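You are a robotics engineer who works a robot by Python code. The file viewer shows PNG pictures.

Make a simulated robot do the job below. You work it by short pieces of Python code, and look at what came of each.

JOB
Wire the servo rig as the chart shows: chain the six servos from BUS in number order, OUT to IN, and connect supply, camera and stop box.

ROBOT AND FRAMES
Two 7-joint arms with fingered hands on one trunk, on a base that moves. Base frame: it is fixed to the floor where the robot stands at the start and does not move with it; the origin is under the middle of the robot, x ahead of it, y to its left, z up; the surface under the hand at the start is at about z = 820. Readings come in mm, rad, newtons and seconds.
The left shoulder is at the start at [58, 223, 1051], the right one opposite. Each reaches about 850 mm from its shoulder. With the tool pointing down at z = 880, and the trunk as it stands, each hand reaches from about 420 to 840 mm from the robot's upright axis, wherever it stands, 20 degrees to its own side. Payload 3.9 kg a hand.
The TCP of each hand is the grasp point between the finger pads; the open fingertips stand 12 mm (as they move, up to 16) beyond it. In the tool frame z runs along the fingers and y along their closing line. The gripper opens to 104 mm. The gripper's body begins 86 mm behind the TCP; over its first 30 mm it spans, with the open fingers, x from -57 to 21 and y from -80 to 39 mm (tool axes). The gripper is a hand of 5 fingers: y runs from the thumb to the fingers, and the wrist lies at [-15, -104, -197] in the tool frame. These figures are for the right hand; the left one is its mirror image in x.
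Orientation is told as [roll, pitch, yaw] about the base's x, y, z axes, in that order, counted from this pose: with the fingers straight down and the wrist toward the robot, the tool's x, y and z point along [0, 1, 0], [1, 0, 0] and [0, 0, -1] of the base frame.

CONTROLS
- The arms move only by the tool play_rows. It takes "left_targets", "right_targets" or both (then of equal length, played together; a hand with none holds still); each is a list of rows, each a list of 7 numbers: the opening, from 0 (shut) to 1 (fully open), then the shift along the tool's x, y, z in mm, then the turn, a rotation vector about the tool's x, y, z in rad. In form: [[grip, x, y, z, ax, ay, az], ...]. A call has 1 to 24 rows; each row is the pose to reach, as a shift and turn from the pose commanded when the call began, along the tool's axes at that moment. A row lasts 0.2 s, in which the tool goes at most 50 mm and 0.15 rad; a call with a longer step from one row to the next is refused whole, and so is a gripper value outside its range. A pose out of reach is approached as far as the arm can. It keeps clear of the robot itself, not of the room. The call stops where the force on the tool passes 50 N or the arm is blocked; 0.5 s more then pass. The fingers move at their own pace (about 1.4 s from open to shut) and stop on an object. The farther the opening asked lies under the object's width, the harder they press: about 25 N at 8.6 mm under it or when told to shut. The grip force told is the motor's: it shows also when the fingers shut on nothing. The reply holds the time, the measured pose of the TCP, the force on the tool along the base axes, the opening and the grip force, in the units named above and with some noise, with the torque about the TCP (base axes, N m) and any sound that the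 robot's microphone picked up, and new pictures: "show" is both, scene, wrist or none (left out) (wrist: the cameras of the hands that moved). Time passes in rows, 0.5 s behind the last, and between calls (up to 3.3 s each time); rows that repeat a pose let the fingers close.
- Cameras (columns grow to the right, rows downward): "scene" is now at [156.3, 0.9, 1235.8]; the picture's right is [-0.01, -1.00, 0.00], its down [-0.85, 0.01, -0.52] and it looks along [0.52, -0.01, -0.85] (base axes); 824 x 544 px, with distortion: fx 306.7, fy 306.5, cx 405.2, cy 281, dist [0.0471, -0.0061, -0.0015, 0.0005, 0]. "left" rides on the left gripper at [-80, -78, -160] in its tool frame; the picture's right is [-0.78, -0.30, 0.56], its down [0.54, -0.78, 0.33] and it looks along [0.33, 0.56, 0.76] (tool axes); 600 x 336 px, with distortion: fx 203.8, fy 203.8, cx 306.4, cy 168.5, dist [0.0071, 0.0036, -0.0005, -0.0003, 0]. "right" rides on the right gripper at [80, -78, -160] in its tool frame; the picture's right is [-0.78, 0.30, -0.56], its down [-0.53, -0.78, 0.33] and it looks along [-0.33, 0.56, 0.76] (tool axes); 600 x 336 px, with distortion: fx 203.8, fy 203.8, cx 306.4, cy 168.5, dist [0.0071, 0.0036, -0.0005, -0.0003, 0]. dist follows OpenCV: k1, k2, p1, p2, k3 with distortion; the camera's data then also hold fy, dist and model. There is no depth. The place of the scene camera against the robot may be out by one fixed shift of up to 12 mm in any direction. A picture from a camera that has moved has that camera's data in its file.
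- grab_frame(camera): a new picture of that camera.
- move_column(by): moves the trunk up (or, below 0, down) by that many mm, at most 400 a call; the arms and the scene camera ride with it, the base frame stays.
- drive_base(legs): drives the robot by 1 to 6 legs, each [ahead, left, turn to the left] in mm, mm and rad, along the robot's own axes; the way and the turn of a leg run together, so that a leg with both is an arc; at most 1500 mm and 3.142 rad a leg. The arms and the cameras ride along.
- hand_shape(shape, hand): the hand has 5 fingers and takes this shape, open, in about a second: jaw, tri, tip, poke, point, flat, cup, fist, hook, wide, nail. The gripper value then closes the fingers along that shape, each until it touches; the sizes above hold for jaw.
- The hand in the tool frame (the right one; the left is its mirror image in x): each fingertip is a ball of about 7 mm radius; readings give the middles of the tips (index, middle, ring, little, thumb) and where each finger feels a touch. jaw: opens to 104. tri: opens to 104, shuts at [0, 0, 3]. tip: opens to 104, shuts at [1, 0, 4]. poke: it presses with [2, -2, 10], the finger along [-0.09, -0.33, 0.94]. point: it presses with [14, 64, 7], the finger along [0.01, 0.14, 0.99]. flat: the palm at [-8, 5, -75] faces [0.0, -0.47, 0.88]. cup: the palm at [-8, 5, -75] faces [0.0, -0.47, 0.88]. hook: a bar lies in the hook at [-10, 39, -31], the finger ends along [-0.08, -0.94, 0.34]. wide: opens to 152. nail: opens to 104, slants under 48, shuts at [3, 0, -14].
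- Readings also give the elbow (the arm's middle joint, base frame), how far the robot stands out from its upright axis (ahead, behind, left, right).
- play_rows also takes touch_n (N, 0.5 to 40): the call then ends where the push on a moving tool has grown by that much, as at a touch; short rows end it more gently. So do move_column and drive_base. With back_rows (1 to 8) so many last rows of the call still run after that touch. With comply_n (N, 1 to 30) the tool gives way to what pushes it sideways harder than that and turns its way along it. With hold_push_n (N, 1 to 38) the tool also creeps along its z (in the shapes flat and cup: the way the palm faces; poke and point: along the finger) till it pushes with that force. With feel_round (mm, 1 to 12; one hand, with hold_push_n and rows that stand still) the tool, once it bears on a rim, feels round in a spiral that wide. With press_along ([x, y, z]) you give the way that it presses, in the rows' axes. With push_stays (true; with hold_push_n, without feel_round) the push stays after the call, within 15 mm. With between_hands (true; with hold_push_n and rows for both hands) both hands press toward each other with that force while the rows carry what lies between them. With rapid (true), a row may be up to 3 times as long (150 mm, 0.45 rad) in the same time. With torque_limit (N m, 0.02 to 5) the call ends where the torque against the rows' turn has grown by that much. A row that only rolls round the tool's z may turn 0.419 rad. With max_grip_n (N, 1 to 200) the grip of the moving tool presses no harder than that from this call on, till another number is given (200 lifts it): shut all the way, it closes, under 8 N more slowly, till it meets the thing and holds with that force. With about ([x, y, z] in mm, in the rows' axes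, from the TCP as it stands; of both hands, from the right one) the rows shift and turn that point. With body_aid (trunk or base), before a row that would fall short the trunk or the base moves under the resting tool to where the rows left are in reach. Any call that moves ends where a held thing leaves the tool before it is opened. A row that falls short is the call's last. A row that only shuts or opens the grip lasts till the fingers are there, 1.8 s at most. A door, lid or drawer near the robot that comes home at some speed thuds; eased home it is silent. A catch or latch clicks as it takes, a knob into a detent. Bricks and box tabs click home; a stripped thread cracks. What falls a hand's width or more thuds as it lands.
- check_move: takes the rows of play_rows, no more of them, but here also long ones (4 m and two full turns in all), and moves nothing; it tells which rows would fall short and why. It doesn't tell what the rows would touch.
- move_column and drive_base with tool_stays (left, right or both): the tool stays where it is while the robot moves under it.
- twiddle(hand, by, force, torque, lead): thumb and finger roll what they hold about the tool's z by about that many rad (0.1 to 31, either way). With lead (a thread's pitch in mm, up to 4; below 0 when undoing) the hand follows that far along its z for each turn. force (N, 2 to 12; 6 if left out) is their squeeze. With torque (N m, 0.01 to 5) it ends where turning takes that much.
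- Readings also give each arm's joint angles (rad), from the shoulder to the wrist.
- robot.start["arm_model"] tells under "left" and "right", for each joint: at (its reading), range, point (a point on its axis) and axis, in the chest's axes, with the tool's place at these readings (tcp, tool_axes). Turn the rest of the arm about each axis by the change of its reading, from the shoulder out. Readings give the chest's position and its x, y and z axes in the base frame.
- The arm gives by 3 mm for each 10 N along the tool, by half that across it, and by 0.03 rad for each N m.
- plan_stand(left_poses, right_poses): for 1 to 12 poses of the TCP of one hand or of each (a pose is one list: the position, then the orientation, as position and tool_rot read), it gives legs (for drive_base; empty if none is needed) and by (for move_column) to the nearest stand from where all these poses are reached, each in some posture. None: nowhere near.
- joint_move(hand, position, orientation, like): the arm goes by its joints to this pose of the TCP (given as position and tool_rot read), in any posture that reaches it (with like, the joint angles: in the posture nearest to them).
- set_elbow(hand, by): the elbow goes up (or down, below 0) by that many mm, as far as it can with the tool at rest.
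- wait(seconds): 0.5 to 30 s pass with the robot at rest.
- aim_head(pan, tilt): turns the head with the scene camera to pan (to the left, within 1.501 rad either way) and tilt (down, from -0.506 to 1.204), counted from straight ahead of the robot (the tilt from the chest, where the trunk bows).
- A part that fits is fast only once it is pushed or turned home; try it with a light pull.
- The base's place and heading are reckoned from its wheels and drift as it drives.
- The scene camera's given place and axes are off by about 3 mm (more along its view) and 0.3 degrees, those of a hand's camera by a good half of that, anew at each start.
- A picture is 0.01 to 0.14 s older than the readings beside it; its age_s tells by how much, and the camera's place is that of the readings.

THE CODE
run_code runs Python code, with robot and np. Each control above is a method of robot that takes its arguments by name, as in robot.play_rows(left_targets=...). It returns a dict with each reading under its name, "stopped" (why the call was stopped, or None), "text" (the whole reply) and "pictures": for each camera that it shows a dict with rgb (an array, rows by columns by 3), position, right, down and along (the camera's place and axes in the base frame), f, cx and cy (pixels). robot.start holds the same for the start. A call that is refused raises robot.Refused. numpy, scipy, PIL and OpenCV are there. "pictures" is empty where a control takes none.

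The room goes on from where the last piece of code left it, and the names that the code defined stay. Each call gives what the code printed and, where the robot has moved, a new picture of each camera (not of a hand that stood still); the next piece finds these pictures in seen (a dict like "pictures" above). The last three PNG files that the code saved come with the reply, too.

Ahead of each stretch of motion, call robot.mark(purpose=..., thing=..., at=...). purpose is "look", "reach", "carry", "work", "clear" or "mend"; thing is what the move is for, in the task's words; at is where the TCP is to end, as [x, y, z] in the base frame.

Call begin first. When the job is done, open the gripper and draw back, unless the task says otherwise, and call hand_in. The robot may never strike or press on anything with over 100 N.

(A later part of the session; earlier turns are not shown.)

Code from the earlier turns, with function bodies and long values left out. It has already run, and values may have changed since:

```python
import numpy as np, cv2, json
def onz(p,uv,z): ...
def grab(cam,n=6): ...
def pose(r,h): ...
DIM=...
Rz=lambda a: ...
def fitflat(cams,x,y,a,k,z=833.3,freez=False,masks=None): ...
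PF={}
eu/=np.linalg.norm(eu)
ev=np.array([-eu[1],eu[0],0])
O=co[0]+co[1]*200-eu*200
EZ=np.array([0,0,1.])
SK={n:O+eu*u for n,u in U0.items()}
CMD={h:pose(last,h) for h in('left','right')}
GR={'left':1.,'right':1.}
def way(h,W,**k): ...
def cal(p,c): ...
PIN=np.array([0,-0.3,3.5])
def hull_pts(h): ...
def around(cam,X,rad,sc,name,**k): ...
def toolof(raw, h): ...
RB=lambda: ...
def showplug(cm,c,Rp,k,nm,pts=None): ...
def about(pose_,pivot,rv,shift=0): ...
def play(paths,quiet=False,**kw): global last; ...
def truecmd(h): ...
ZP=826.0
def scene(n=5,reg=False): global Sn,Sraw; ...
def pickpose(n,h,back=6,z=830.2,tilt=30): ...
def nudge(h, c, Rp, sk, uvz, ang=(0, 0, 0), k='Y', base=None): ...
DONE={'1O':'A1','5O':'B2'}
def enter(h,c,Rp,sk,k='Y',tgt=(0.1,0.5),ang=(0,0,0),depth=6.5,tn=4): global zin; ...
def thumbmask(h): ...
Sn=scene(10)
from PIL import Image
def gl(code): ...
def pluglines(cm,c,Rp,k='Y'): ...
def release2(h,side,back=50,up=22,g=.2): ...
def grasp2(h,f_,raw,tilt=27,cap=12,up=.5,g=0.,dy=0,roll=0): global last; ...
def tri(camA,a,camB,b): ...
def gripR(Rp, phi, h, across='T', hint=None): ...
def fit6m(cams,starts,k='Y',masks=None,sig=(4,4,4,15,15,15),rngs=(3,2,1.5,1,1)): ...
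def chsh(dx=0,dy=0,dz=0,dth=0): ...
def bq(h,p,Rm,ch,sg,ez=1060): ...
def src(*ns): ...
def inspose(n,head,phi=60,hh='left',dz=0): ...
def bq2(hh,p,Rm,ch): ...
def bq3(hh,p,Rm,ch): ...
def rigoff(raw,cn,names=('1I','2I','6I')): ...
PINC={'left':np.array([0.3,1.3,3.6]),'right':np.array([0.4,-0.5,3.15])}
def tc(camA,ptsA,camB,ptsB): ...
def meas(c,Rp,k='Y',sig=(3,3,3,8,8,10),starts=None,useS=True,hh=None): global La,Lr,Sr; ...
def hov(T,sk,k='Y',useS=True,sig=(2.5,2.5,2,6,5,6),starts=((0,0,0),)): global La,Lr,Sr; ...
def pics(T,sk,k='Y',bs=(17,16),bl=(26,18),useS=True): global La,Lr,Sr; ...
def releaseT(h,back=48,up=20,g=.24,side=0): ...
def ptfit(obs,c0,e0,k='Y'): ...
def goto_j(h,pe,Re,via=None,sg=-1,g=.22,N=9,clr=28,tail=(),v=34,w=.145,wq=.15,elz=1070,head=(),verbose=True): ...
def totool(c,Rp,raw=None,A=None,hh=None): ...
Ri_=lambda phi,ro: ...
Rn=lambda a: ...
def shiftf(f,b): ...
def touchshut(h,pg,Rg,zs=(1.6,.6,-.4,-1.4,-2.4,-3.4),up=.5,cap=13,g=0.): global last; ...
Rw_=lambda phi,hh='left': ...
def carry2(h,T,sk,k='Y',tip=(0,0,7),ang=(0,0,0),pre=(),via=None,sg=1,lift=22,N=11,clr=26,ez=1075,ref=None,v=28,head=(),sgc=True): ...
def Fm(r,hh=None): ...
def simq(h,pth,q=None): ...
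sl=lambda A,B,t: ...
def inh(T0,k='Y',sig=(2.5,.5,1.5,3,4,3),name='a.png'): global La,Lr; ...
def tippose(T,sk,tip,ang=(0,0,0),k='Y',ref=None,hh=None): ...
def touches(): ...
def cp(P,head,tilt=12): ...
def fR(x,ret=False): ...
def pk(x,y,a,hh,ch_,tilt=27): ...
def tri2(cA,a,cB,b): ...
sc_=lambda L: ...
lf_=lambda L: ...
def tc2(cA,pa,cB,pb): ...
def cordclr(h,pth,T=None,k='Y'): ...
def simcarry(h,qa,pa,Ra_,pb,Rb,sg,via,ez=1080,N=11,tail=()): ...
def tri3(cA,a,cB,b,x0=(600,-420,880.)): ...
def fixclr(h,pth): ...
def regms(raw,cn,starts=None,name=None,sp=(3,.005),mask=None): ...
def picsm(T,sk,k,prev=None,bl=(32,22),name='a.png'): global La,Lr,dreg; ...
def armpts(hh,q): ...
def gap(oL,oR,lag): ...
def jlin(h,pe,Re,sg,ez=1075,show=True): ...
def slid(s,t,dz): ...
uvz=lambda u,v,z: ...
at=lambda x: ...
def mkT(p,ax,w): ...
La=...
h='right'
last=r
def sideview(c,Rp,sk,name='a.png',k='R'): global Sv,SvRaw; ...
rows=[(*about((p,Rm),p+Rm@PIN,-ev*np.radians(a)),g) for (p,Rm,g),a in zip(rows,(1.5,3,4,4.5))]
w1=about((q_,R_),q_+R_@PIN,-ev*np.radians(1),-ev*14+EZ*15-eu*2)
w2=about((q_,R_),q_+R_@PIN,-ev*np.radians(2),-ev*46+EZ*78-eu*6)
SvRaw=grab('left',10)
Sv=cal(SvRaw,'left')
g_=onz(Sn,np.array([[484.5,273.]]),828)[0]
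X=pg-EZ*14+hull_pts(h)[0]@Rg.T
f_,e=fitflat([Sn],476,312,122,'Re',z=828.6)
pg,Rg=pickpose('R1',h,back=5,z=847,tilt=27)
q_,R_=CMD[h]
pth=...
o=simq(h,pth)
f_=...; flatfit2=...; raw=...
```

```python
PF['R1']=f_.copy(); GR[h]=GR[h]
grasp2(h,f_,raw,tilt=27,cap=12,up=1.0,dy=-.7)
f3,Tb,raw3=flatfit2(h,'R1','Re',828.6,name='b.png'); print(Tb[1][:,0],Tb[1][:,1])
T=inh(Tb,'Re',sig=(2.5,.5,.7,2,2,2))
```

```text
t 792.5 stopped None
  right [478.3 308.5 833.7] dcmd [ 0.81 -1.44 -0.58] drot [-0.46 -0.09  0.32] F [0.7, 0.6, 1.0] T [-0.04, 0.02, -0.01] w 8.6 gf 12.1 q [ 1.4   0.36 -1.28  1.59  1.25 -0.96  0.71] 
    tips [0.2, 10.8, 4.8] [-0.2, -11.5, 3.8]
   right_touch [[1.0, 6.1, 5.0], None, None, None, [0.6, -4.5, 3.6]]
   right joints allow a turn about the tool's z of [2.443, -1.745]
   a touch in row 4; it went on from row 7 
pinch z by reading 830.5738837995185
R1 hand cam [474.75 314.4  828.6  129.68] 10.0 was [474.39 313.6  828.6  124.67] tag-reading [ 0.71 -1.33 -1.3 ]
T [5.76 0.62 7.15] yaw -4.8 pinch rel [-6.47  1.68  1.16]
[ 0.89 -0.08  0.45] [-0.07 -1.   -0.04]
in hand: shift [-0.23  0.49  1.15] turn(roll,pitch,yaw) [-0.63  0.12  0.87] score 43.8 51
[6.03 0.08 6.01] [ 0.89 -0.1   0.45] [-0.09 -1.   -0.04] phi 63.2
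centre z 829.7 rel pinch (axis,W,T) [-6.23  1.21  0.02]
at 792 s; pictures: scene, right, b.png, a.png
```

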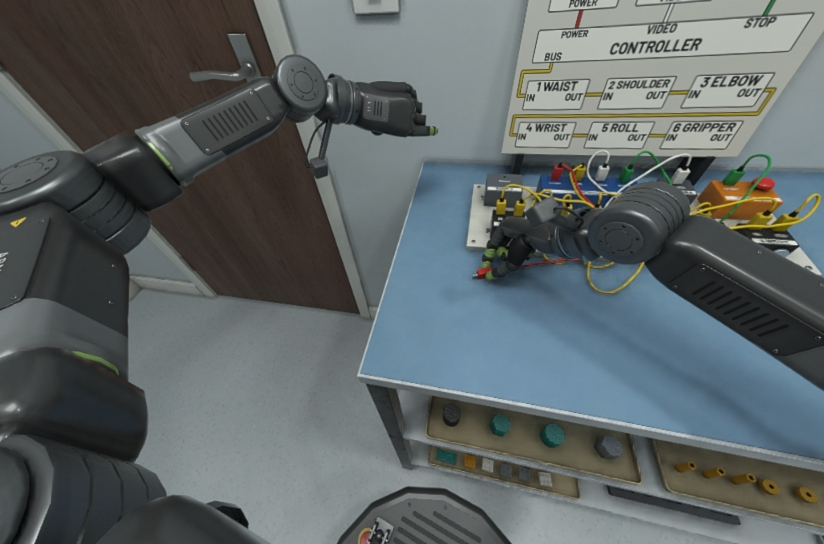

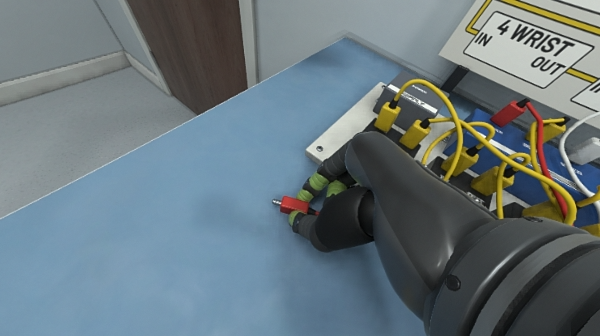

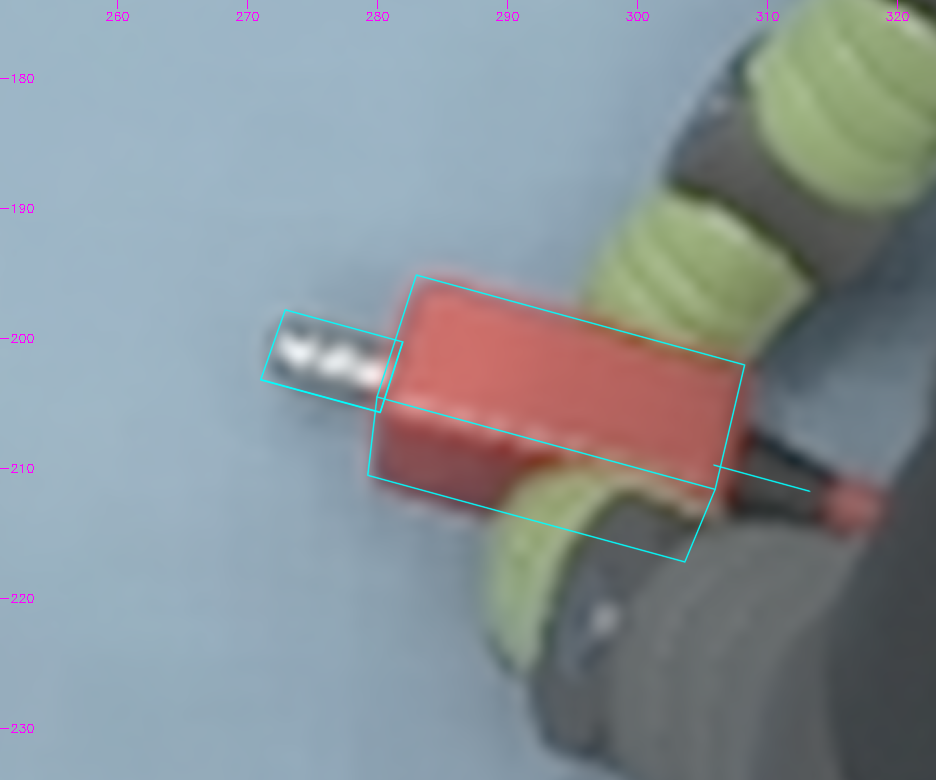

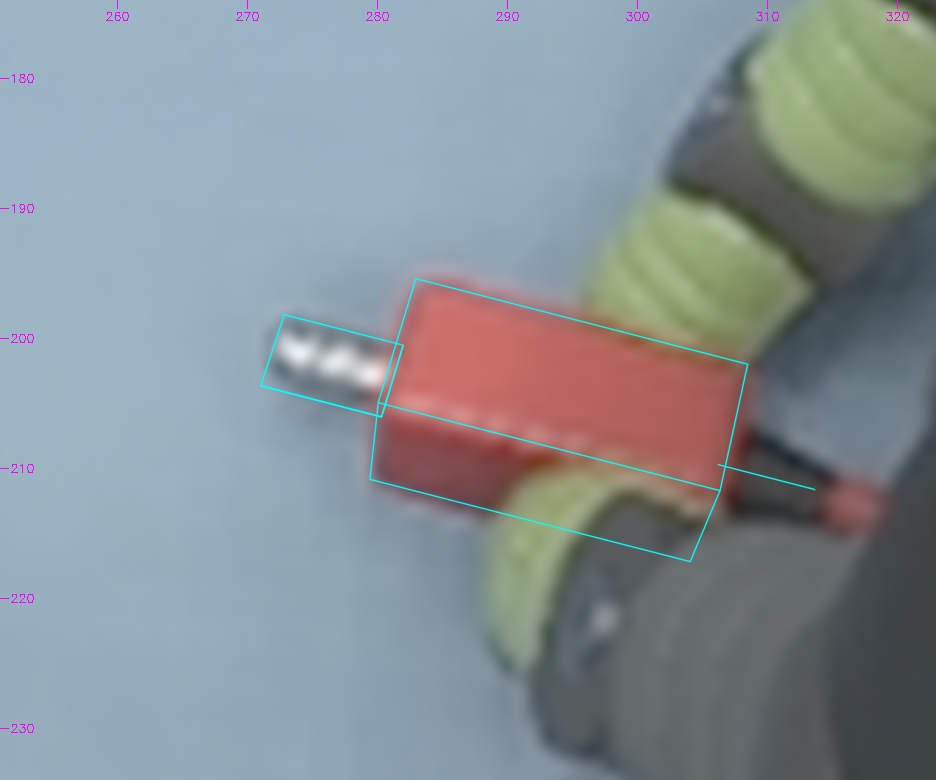

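```python
T=Tb; sk=SK['sup']
pth=carry2(h,T,sk,'Re',tip=(2,-4,40),ang=(0,0,-4),pre=[(6,-40,90)],via=[uvz(5,-110,905),uvz(30,-60,975),uvz(28,15,1003)],sg=-1,sgc=False,N=12,lift=28)
o=simq(h,pth); print(o[::3].round(2))
hook=uvz(135,-85,850); print([int(np.linalg.norm(p+Rm@(T[0]-T[1][:,0]*19.5)-hook)) for p,Rm,g in pth])
```

```text
cost 1.5
[ 1.44  0.36 -1.25  1.61  1.28 -1.    0.73] [477. 310. 862.] 106 972 nose head  124 elev    0 | z head  123 tilt   27 | y head   34 elev   0
[ 1.57  0.37 -1.31  1.59  1.37 -1.01  0.49] [485. 298. 890.] 106 1010 nose head  134 elev  -11 | z head  122 tilt   16 | y head   45 elev   3
[ 1.68  0.37 -1.35  1.56  1.43 -0.99  0.24] [504. 289. 923.] 106 1043 nose head  142 elev  -22 | z head   89 tilt    9 | y head   56 elev   7
[ 1.76  0.37 -1.38  1.51  1.45 -0.91 -0.01] [538. 285. 961.] 106 1069 nose head  146 elev  -35 | z head   33 tilt   15 | y head   66 elev  12
[ 1.81  0.35 -1.41  1.45  1.43 -0.78 -0.25] [579. 289. 988.] 106 1082 nose head  147 elev  -49 | z head   18 tilt   28 | y head   76 elev  15
[ 1.82  0.31 -1.47  1.37  1.38 -0.61 -0.5 ] [ 618.  302. 1000.] 106 1085 nose head  144 elev  -64 | z head   13 tilt   42 | y head   87 elev  14
[ 1.8   0.26 -1.54  1.29  1.33 -0.45 -0.75] [649. 319. 996.] 106 1080 nose head  130 elev  -79 | z head   12 tilt   56 | y head   96 elev   8
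min clear [54. 96. 70. 17. 14. 23. 27. 37. 63. 48. 60. 75.]
tip [[-44, -240, -9], [-27, -237, 14], [-8, -217, 44], [6, -180, 74], [13, -138, 91], [13, -96, 97], [9, -60, 93], [6, -41, 90], [4, -26, 71], [3, -12, 52], [2, -4, 40]]
22 rows: every row is in reach
camdist min 106.0 err 0.001 q end [ 1.57  0.1  -1.3   1.01  1.36 -0.43 -1.28] clear [54. 96. 70. 17. 14. 23. 27. 37. 63. 48. 60. 75.]
[[  1.42   0.36  -1.27   1.6    1.26  -0.97   0.73 106.44   0.  ]
 [  1.55   0.36  -1.26   1.59   1.35  -1.06   0.42 106.45   0.  ]
 [  1.65   0.35  -1.23   1.53   1.36  -1.03   0.03 106.46   0.  ]
 [  1.68   0.32  -1.22   1.43   1.3   -0.89  -0.33 106.46   0.  ]
 [  1.66   0.26  -1.25   1.33   1.22  -0.68  -0.71 106.15   0.  ]
 [  1.63   0.21  -1.3    1.25   1.19  -0.53  -0.99 106.42   0.  ]
 [  1.6    0.15  -1.31   1.12   1.27  -0.46  -1.14 106.47   0.  ]
 [  1.57   0.1   -1.3    1.01   1.36  -0.43  -1.28 106.47   0.  ]]
[143, 141, 137, 135, 136, 141, 152, 165, 180, 195, 209, 222, 232, 241, 248, 251, 251, 250, 251, 251, 252, 253]
at 792 s; pictures: scene
```

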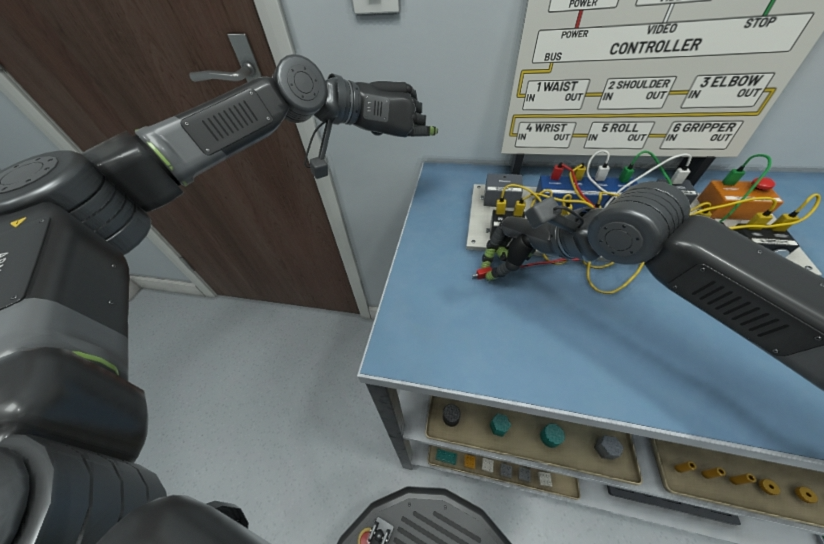

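```python
robot.mark(purpose='carry',thing='red lead to SUPPLY POWER',at=[float(x) for x in pth[-1][0]])
play({h:pth[:8]},quiet=True)
play({h:pth[8:16]},touch_n=3)
T=inh(T,'Re',sig=(2.5,.5,.2,1.2,4,1.5))
Image.fromarray(cv2.resize(La['rgb'],None,fx=2.2,fy=2.2,interpolation=cv2.INTER_CUBIC)).save('c.png')
scene(5); around(Sn,uvz(100,-30,860),80,6,'b.png',gamma=.8)
```

```text
t 800.6 stopped None
  right [661.4 326.5 993.6] dcmd [-0.07 -0.91  0.5 ] drot [-0.15 -0.11  0.05] F [0.1, 0.2, 0.4] T [0.01, 0.0, -0.02] w 8.8 gf 11.8 q [ 1.64  0.21 -1.3   1.25  1.2  -0.53 -0.99] 
    tips [0.2, 10.8, 4.8] [-0.1, -10.7, 2.7]
   right_touch [[1.4, 6.2, 3.0], None, None, None, [0.2, -5.7, 3.1]]
   right joints allow a turn about the tool's z of [1.222, -1.92]
in hand: shift [0.06 0.4  0.05] turn(roll,pitch,yaw) [ 2.81 -3.39 -1.08] score 42.9 49
[5.94 0.32 6.86] [ 0.92 -0.06  0.4 ] [-0.04 -1.   -0.08] phi 66.7
centre z 986.1 rel pinch (axis,W,T) [-6.49  1.3   1.14]
at 801 s; pictures: scene, right, a.png, c.png, b.png
```

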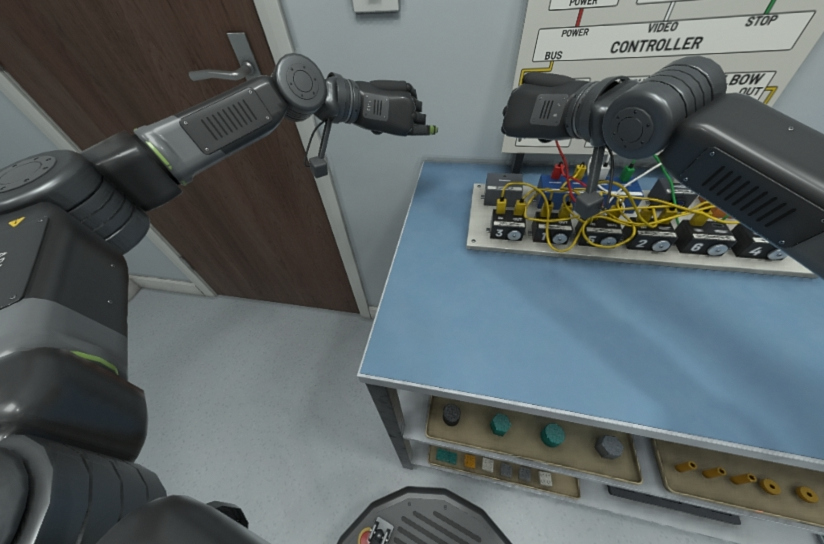

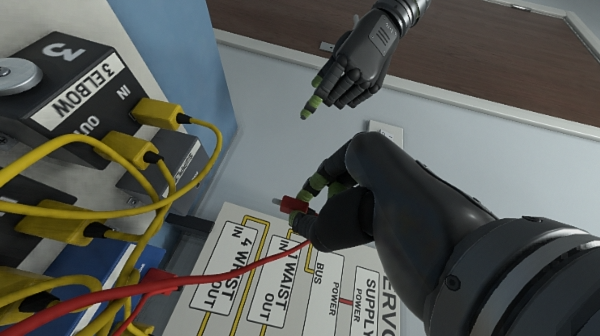

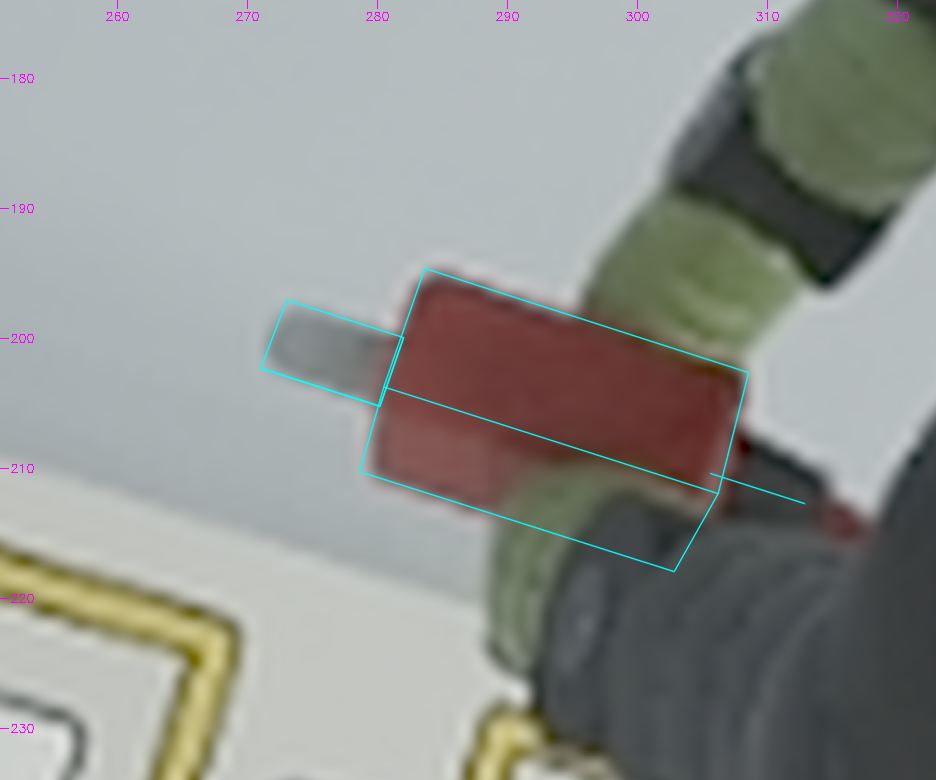

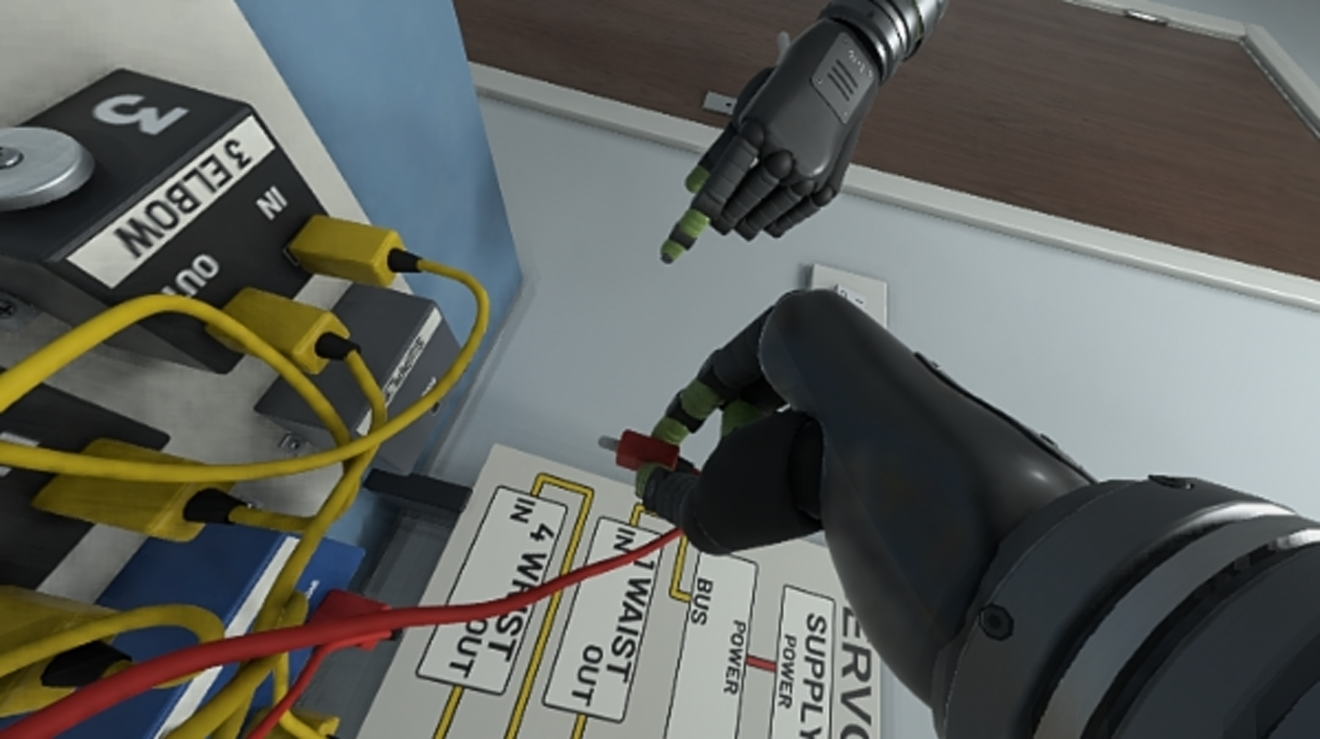

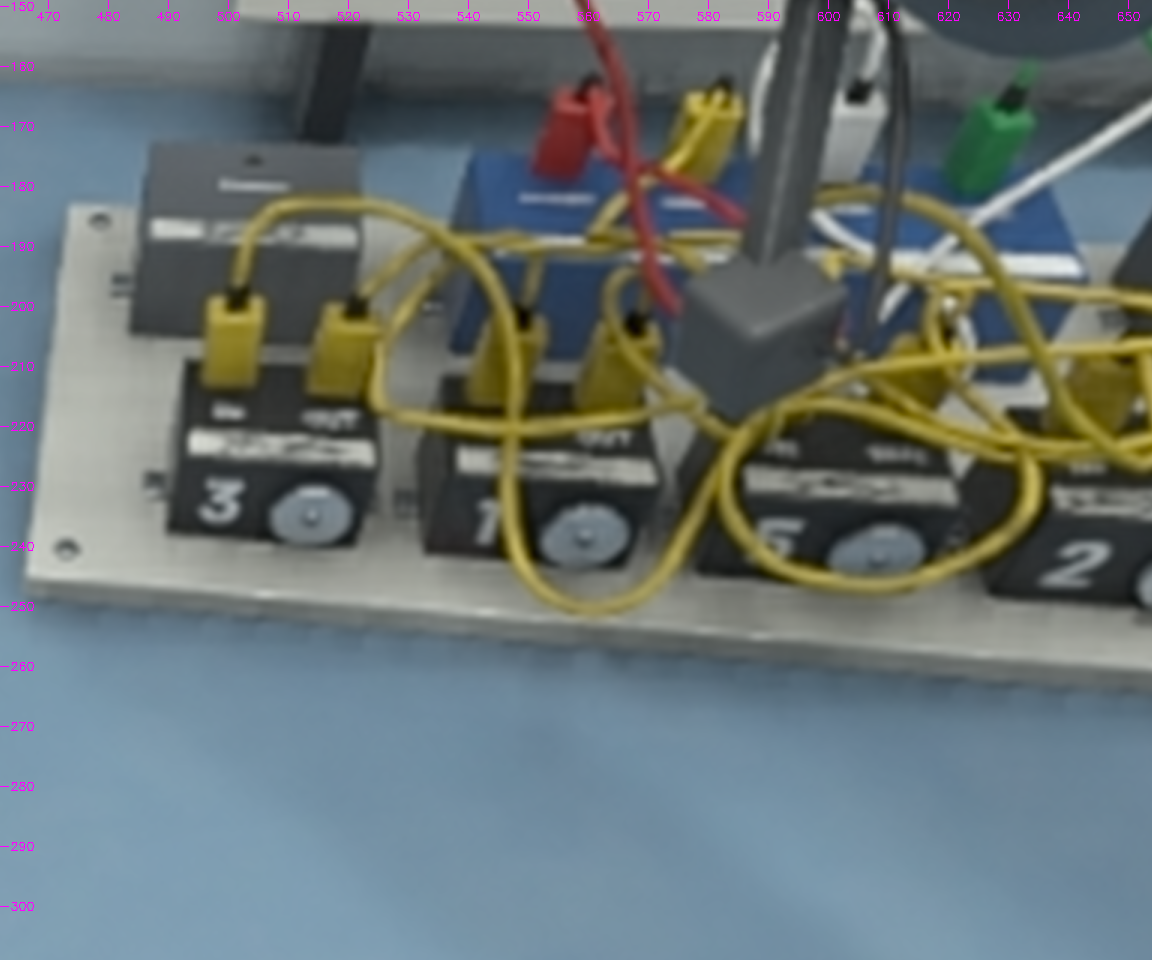

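```python
CMD[h]=(truecmd(h),CMD[h][1])
w1=tippose(T,sk,(1,-16,55),(0,0,-4),'Re'); w2=tippose(T,sk,(-1,-5,24),(0,0,-4),'Re')
pth=way(h,[w1,w2],v=13,w=.1,rnd=6); o=simq(h,pth)
play({h:pth},touch_n=3)
T=inh(T,'Re',sig=(2.5,.5,.2,1.2,3,1.5),name='e.png')
c,Rp=picsm(T,sk,'Re',name='d.png',bl=(38,24))
sideview(c,Rp,sk,k='Re'); Image.open('d.png').save('c.png')
```

```text
camdist min 106.0 err 0.001 q end [ 1.52  0.11 -1.3   1.01  1.45 -0.38 -1.47] clear [ 31.  76.  49.  47.  44.  51.  84.  29.  42.  30. 107.  56.]
t 804.6 stopped None
  right [695.  342.8 927.3] dcmd [ 0.74 -0.58  0.18] drot [-0.33 -0.05  0.08] F [-0.5, 0.4, 0.7] T [-0.01, 0.0, -0.01] w 8.8 gf 11.6 q [ 1.52  0.11 -1.29  1.01  1.44 -0.39 -1.47] 
    tips [0.6, 10.1, 4.5] [-0.1, -10.7, 2.7]
   right_touch [[0.4, 5.9, 2.0], None, None, None, [0.4, -5.8, 3.1]]
   right joints allow a turn about the tool's z of [1.047, -1.571]
in hand: shift [0.32 0.16 0.  ] turn(roll,pitch,yaw) [ 0.88  1.69 -0.66] score 33.9 39
[6.17 0.19 7.11] [ 0.9  -0.05  0.42] [-0.02 -1.   -0.09] phi 64.9
centre z 921.1 rel pinch (axis,W,T) [-6.85  1.14  1.06]
[(209, [2.2, 1.4, -0.3]), (209, [2.2, 1.4, -0.3]), (209, [2.2, 1.4, -0.3]), (209, [2.2, 1.4, -0.3]), (209, [2.2, 1.4, -0.3])]
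turn mrad [-2.56  0.35 -0.94]
tip rel socket (u,v,z) [ 0.54 -0.27 25.42] axis [-0.    0.03 -1.  ] width dir [ 1.   -0.08 -0.01]
angles [ 0.22  1.69 -4.85]
[(87, [-0.1, -0.6, 0.4]), (87, [-0.1, -0.6, 0.4]), (87, [-0.0, -0.6, 0.3]), (87, [-0.1, -0.6, 0.4]), (87, [-0.0, -0.6, 0.3])]
turn mrad [-1.8   1.55  0.92]
at 805 s; pictures: scene, right, a.png, b.png, c.png
```

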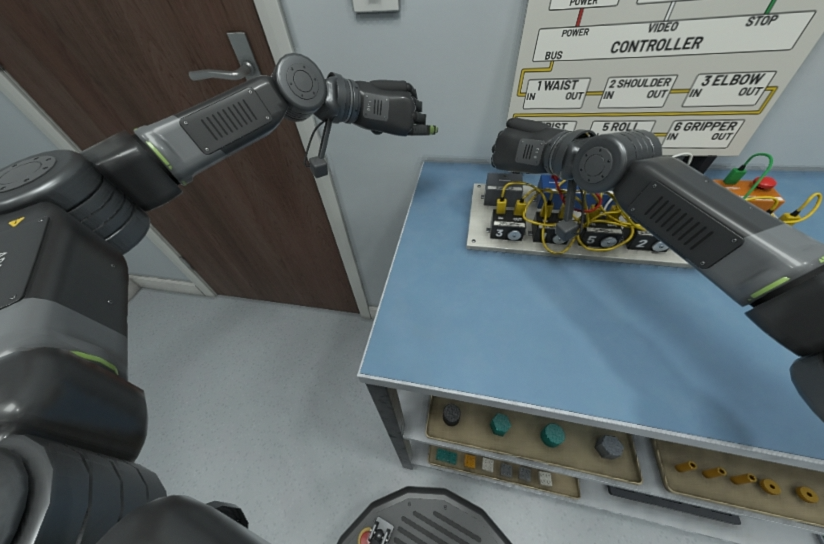

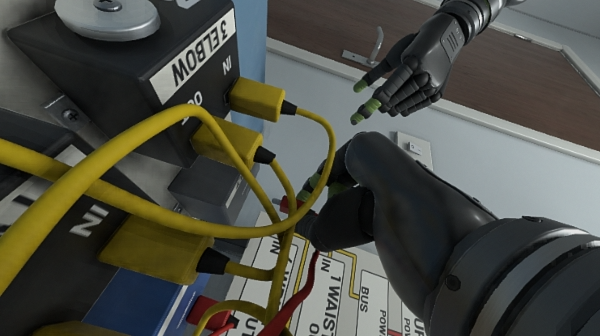

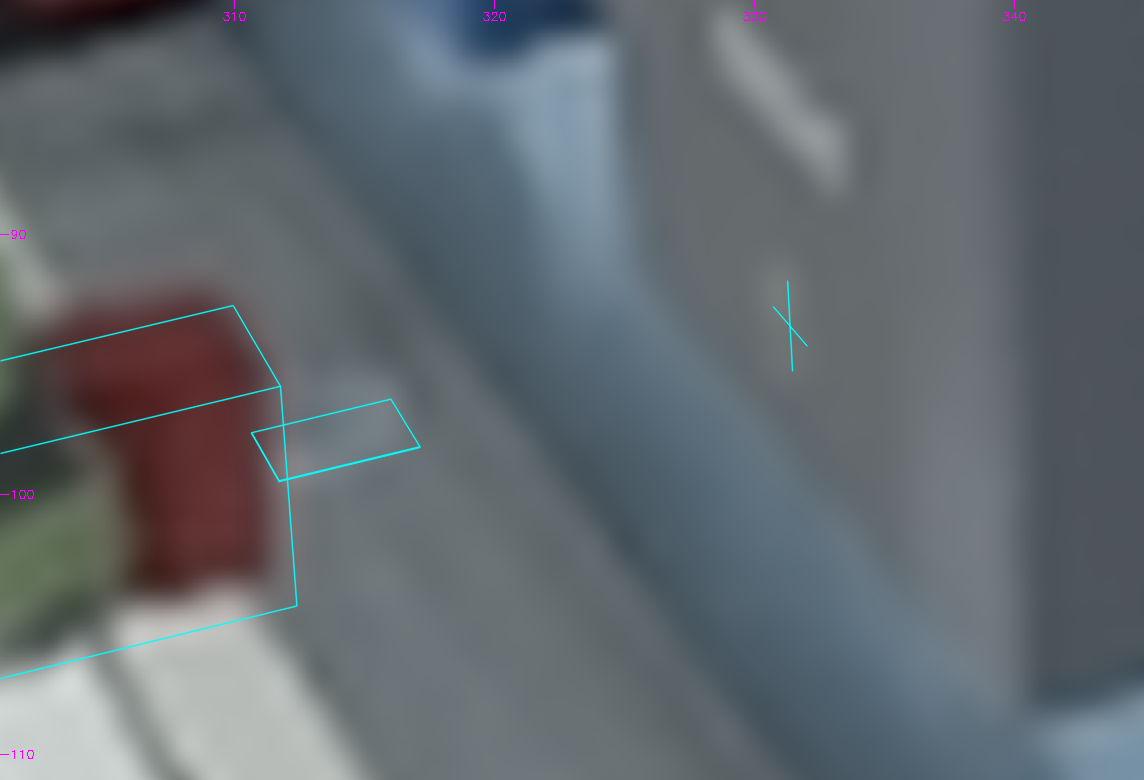

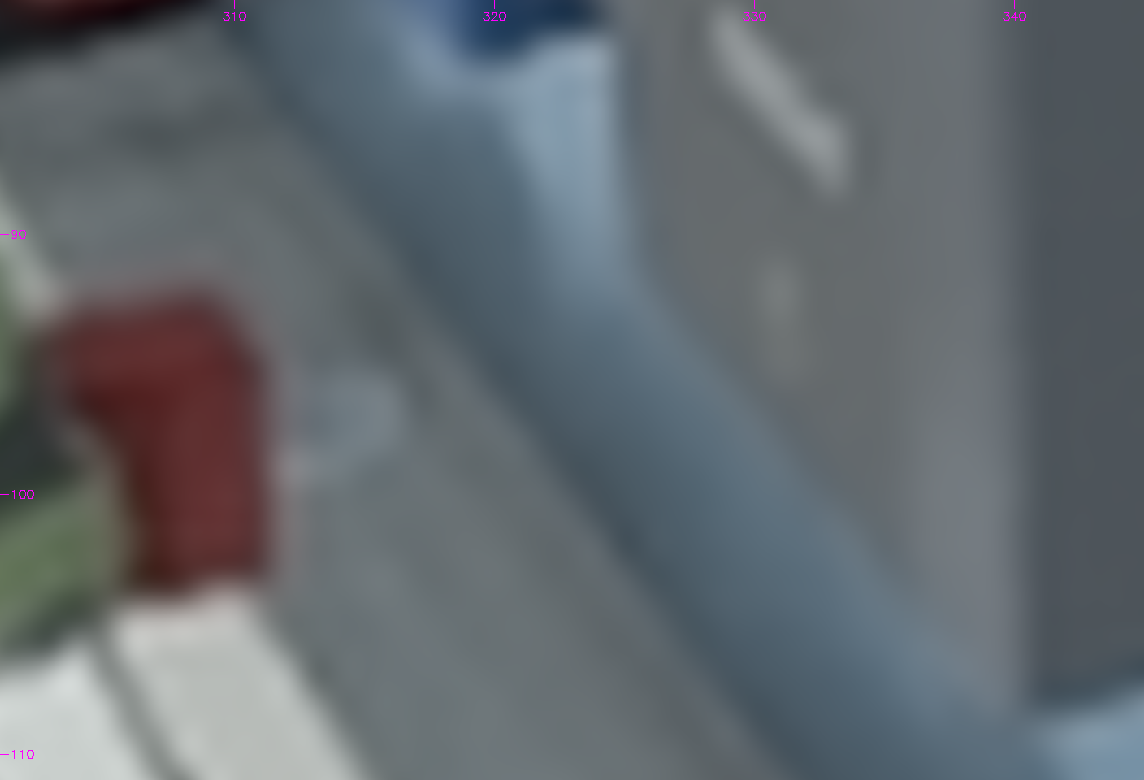

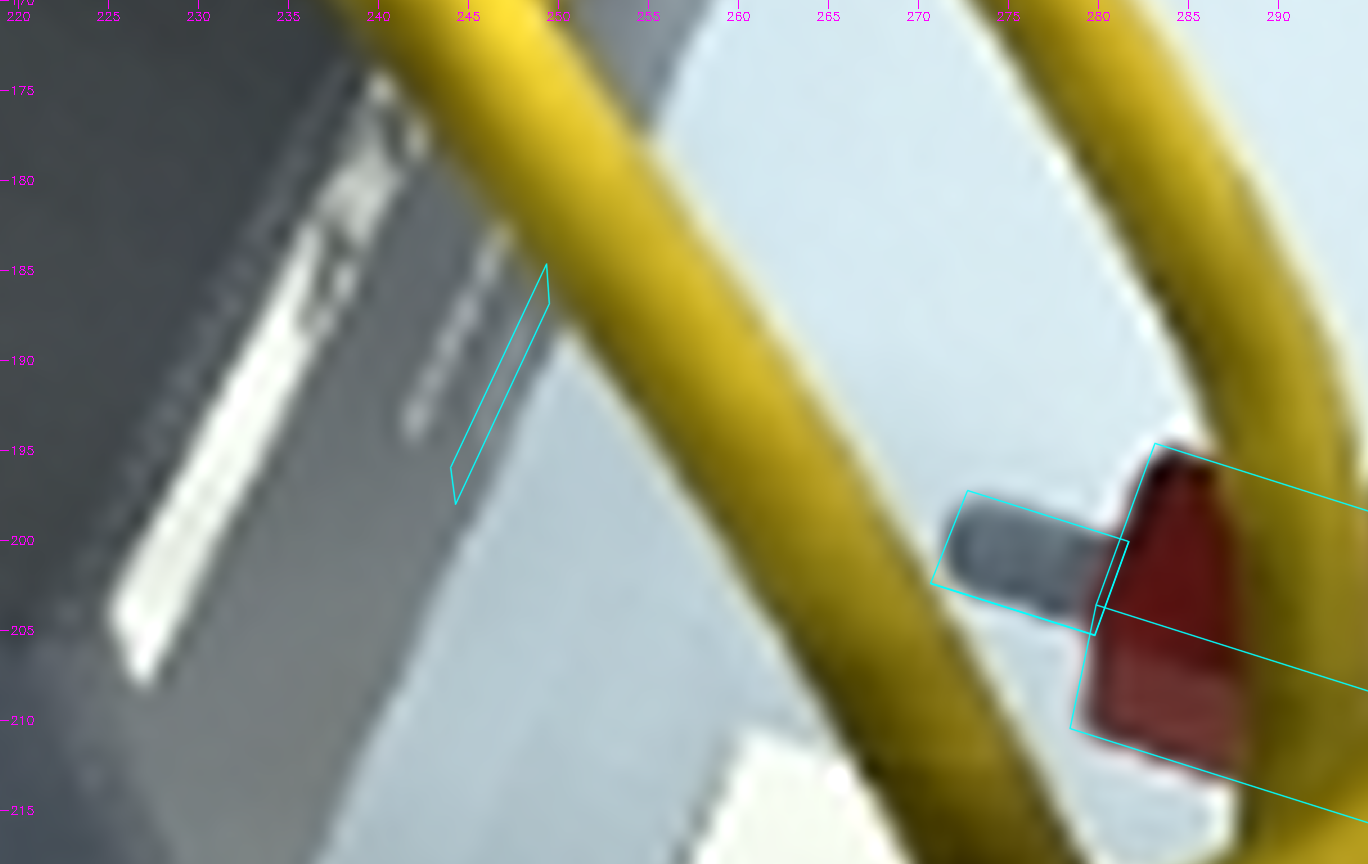

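```python
CMD[h]=(truecmd(h),CMD[h][1])
a1=nudge(h,c,Rp,sk,(-.7,.7,14),(0,0,0),'Re'); a2=nudge(h,c,Rp,sk,(-.7,.7,5.5),(0,0,0),'Re')
play({h:way(h,[a1,a2],v=7,w=.05,rnd=4)},touch_n=3)
Tp=T
T=inh(T,'Re',sig=(2.5,.5,.2,1.2,2.5,1.5),name='e.png')
c,Rp=picsm(T,sk,'Re',name='d.png')
sideview(c,Rp,sk,k='Re'); Image.open('d.png').save('c.png')
```

```text
t 806.1 stopped None
  right [695.5 343.6 905.9] dcmd [ 0.83 -0.9  -1.17] drot [-0.31 -0.1   0.02] F [-0.2, 0.6, -0.5] T [0.02, -0.01, -0.01] w 8.8 gf 11.7 q [ 1.48  0.1  -1.28  0.99  1.45 -0.37 -1.51] 
    tips [0.6, 10.1, 4.5] [-0.1, -10.7, 2.7]
   right_touch [[0.7, 6.3, 2.8], None, None, None, [0.5, -5.5, 3.2]]
   right joints allow a turn about the tool's z of [1.047, -1.571]
in hand: shift [-0.02  0.18  0.  ] turn(roll,pitch,yaw) [ 0.06  0.39 -0.62] score 35.6 43
[6.13 0.06 7.11] [ 0.9  -0.04  0.43] [-0.01 -1.   -0.08] phi 64.5
centre z 901.7 rel pinch (axis,W,T) [-6.84  0.93  1.05]
[(224, [1.7, 0.9, -0.7]), (224, [1.7, 0.9, -0.7]), (223, [1.7, 0.9, -0.7]), (223, [1.7, 0.9, -0.7]), (223, [1.7, 0.9, -0.7])]
turn mrad [-1.29  1.93  0.52]
tip rel socket (u,v,z) [-0.2   0.48  5.98] axis [-0.02  0.04 -1.  ] width dir [ 1.   -0.09 -0.02]
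angles [ 1.    2.24 -4.89]
[(84, [0.1, -0.8, 0.6]), (84, [0.1, -0.8, 0.7]), (84, [0.1, -0.8, 0.7]), (84, [0.2, -0.8, 0.7]), (84, [0.1, -0.8, 0.7])]
turn mrad [-1.6   2.54  1.52]
at 806 s; pictures: scene, right, a.png, b.png, c.png
```

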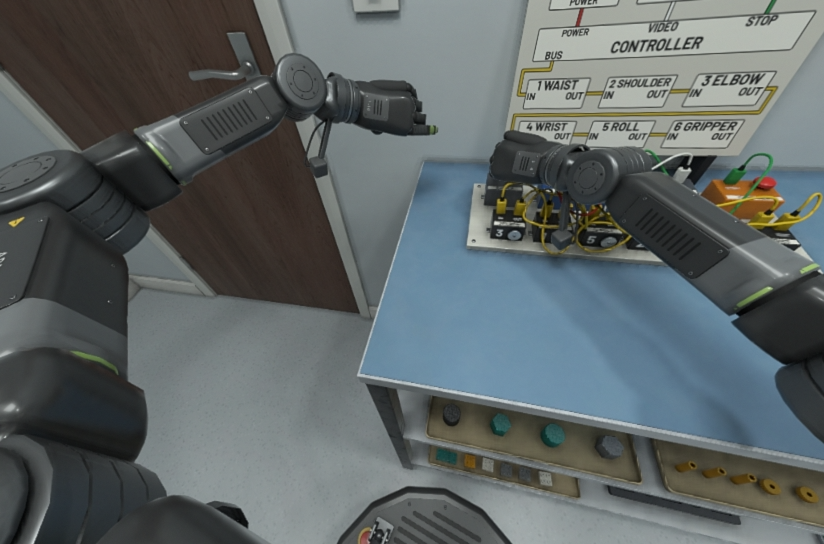

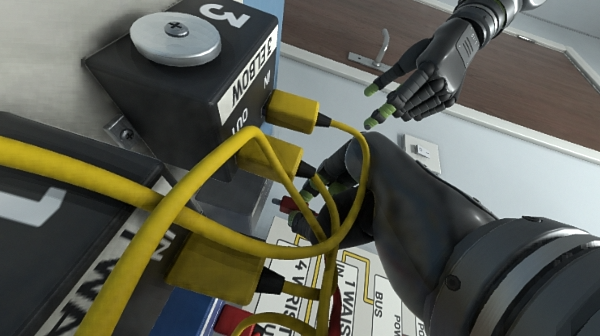

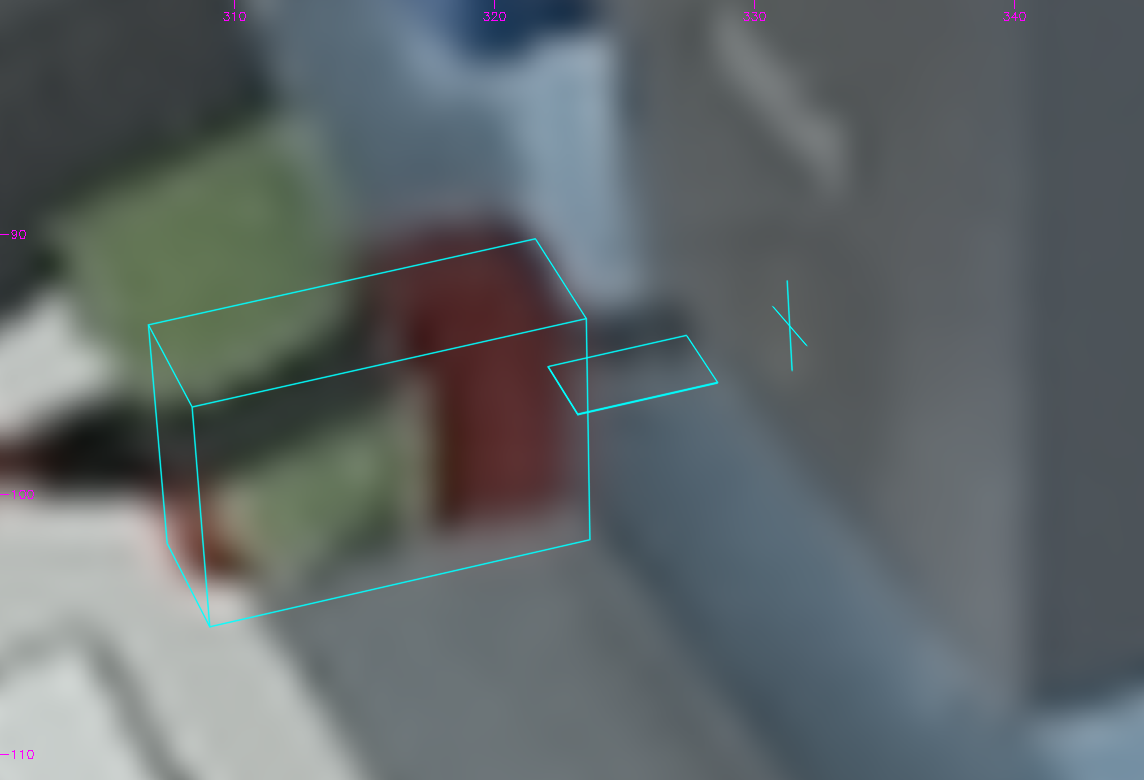

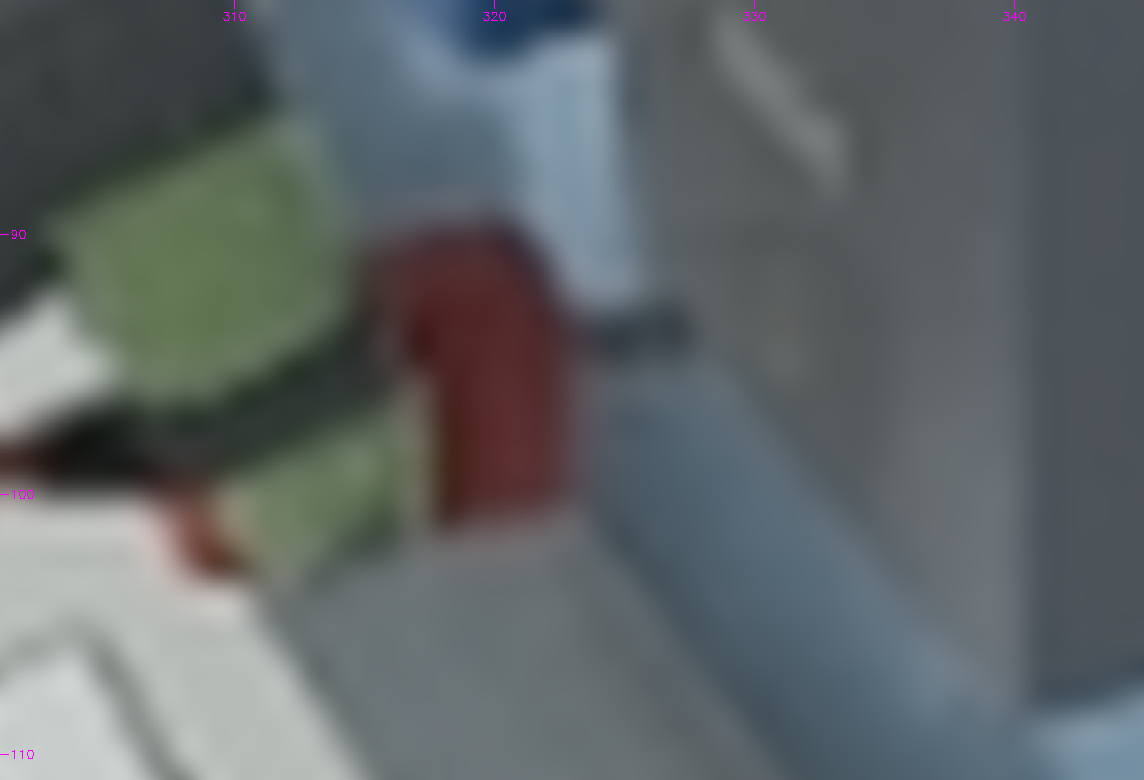

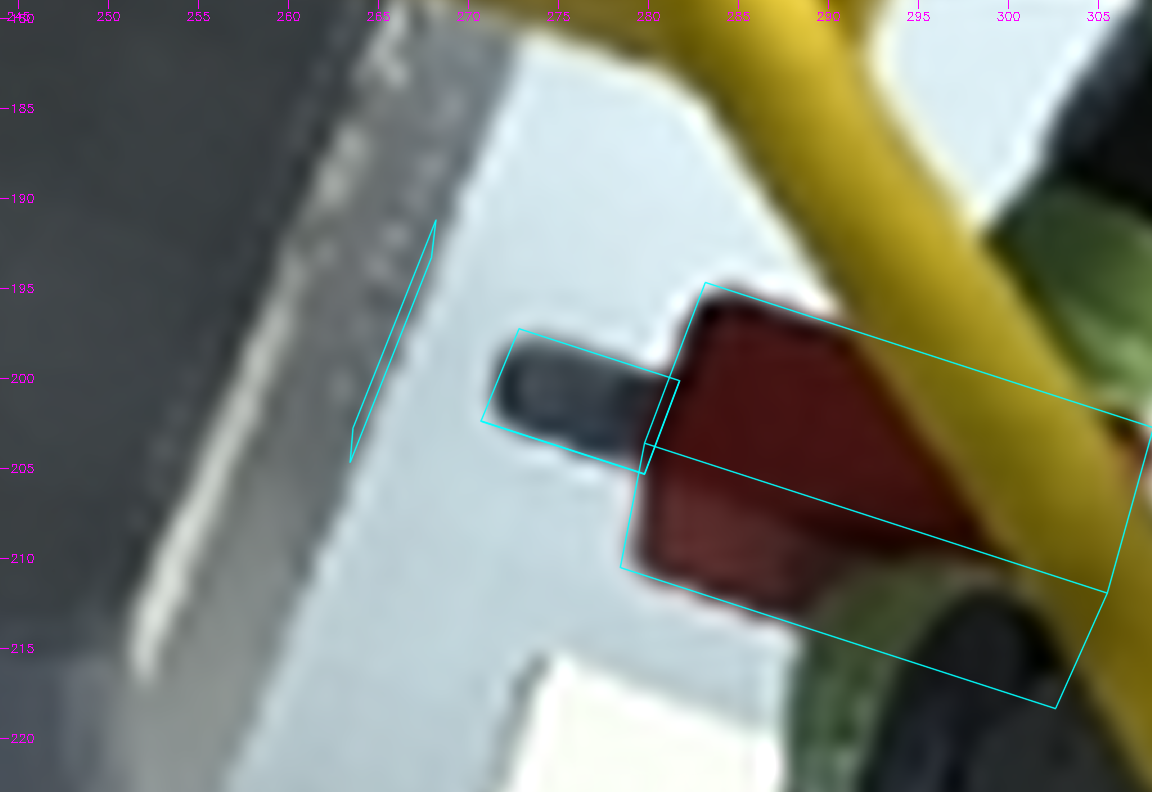

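```python
robot.mark(purpose='work',thing='red plug into SUPPLY POWER',at=[float(x) for x in pose(last,h)[0]-EZ*15])
CMD[h]=(truecmd(h),CMD[h][1])
enter(h,c,Rp,sk,'Re',tgt=(-1.1,0.8),ang=(0,-1.5,0),tn=2.5)
c,Rp=picsm(T,sk,'Re',name='d.png')
sideview(c,Rp,sk,k='Re'); Image.open('d.png').save('c.png')
```

```text
t 808.2 stopped stopped in row 7 (right hand): the force on the tool changed by as much as was asked; the commanded pose now lies on the row's line, as far along as the tool got
  right [695.2 345.6 899.2] dcmd [0. 0. 0.] drot [0. 0. 0.] F [-1.1, -0.3, -0.6] T [0.0, 0.03, 0.0] w 8.8 gf 11.8 q [ 1.48  0.09 -1.27  0.96  1.48 -0.39 -1.54] 
    tips [0.6, 10.1, 4.5] [-1.4, -10.5, 3.0]
   right_touch [[1.1, 6.1, 3.3], None, None, None, [-0.1, -6.1, 3.4]]
   right joints allow a turn about the tool's z of [1.047, -1.396]
   stopped in row 7 (right hand) the force on the tool changed by as much as was asked; the commanded pose now lies on the row's line, as far along as the tool got
moved [-2.01  0.19 -6.7 ] -> tip z about -0.7
[(234, [1.9, 1.6, -0.8]), (234, [1.9, 1.6, -0.9]), (234, [1.9, 1.6, -0.9]), (234, [1.9, 1.6, -0.9]), (234, [1.9, 1.6, -0.9])]
turn mrad [0.62 3.69 0.63]
tip rel socket (u,v,z) [-1.97  0.67 -3.04] axis [-0.02  0.01 -1.  ] width dir [ 1.   -0.09 -0.02]
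angles [ 1.14  0.61 -4.87]
[(79, [-0.1, -0.5, -0.2]), (79, [-0.1, -0.5, -0.1]), (79, [-0.1, -0.4, -0.1]), (79, [-0.1, -0.5, -0.1]), (79, [-0.1, -0.5, -0.1])]
turn mrad [-0.72  0.56  0.19]
at 808 s; pictures: scene, right, a.png, b.png, c.png
```

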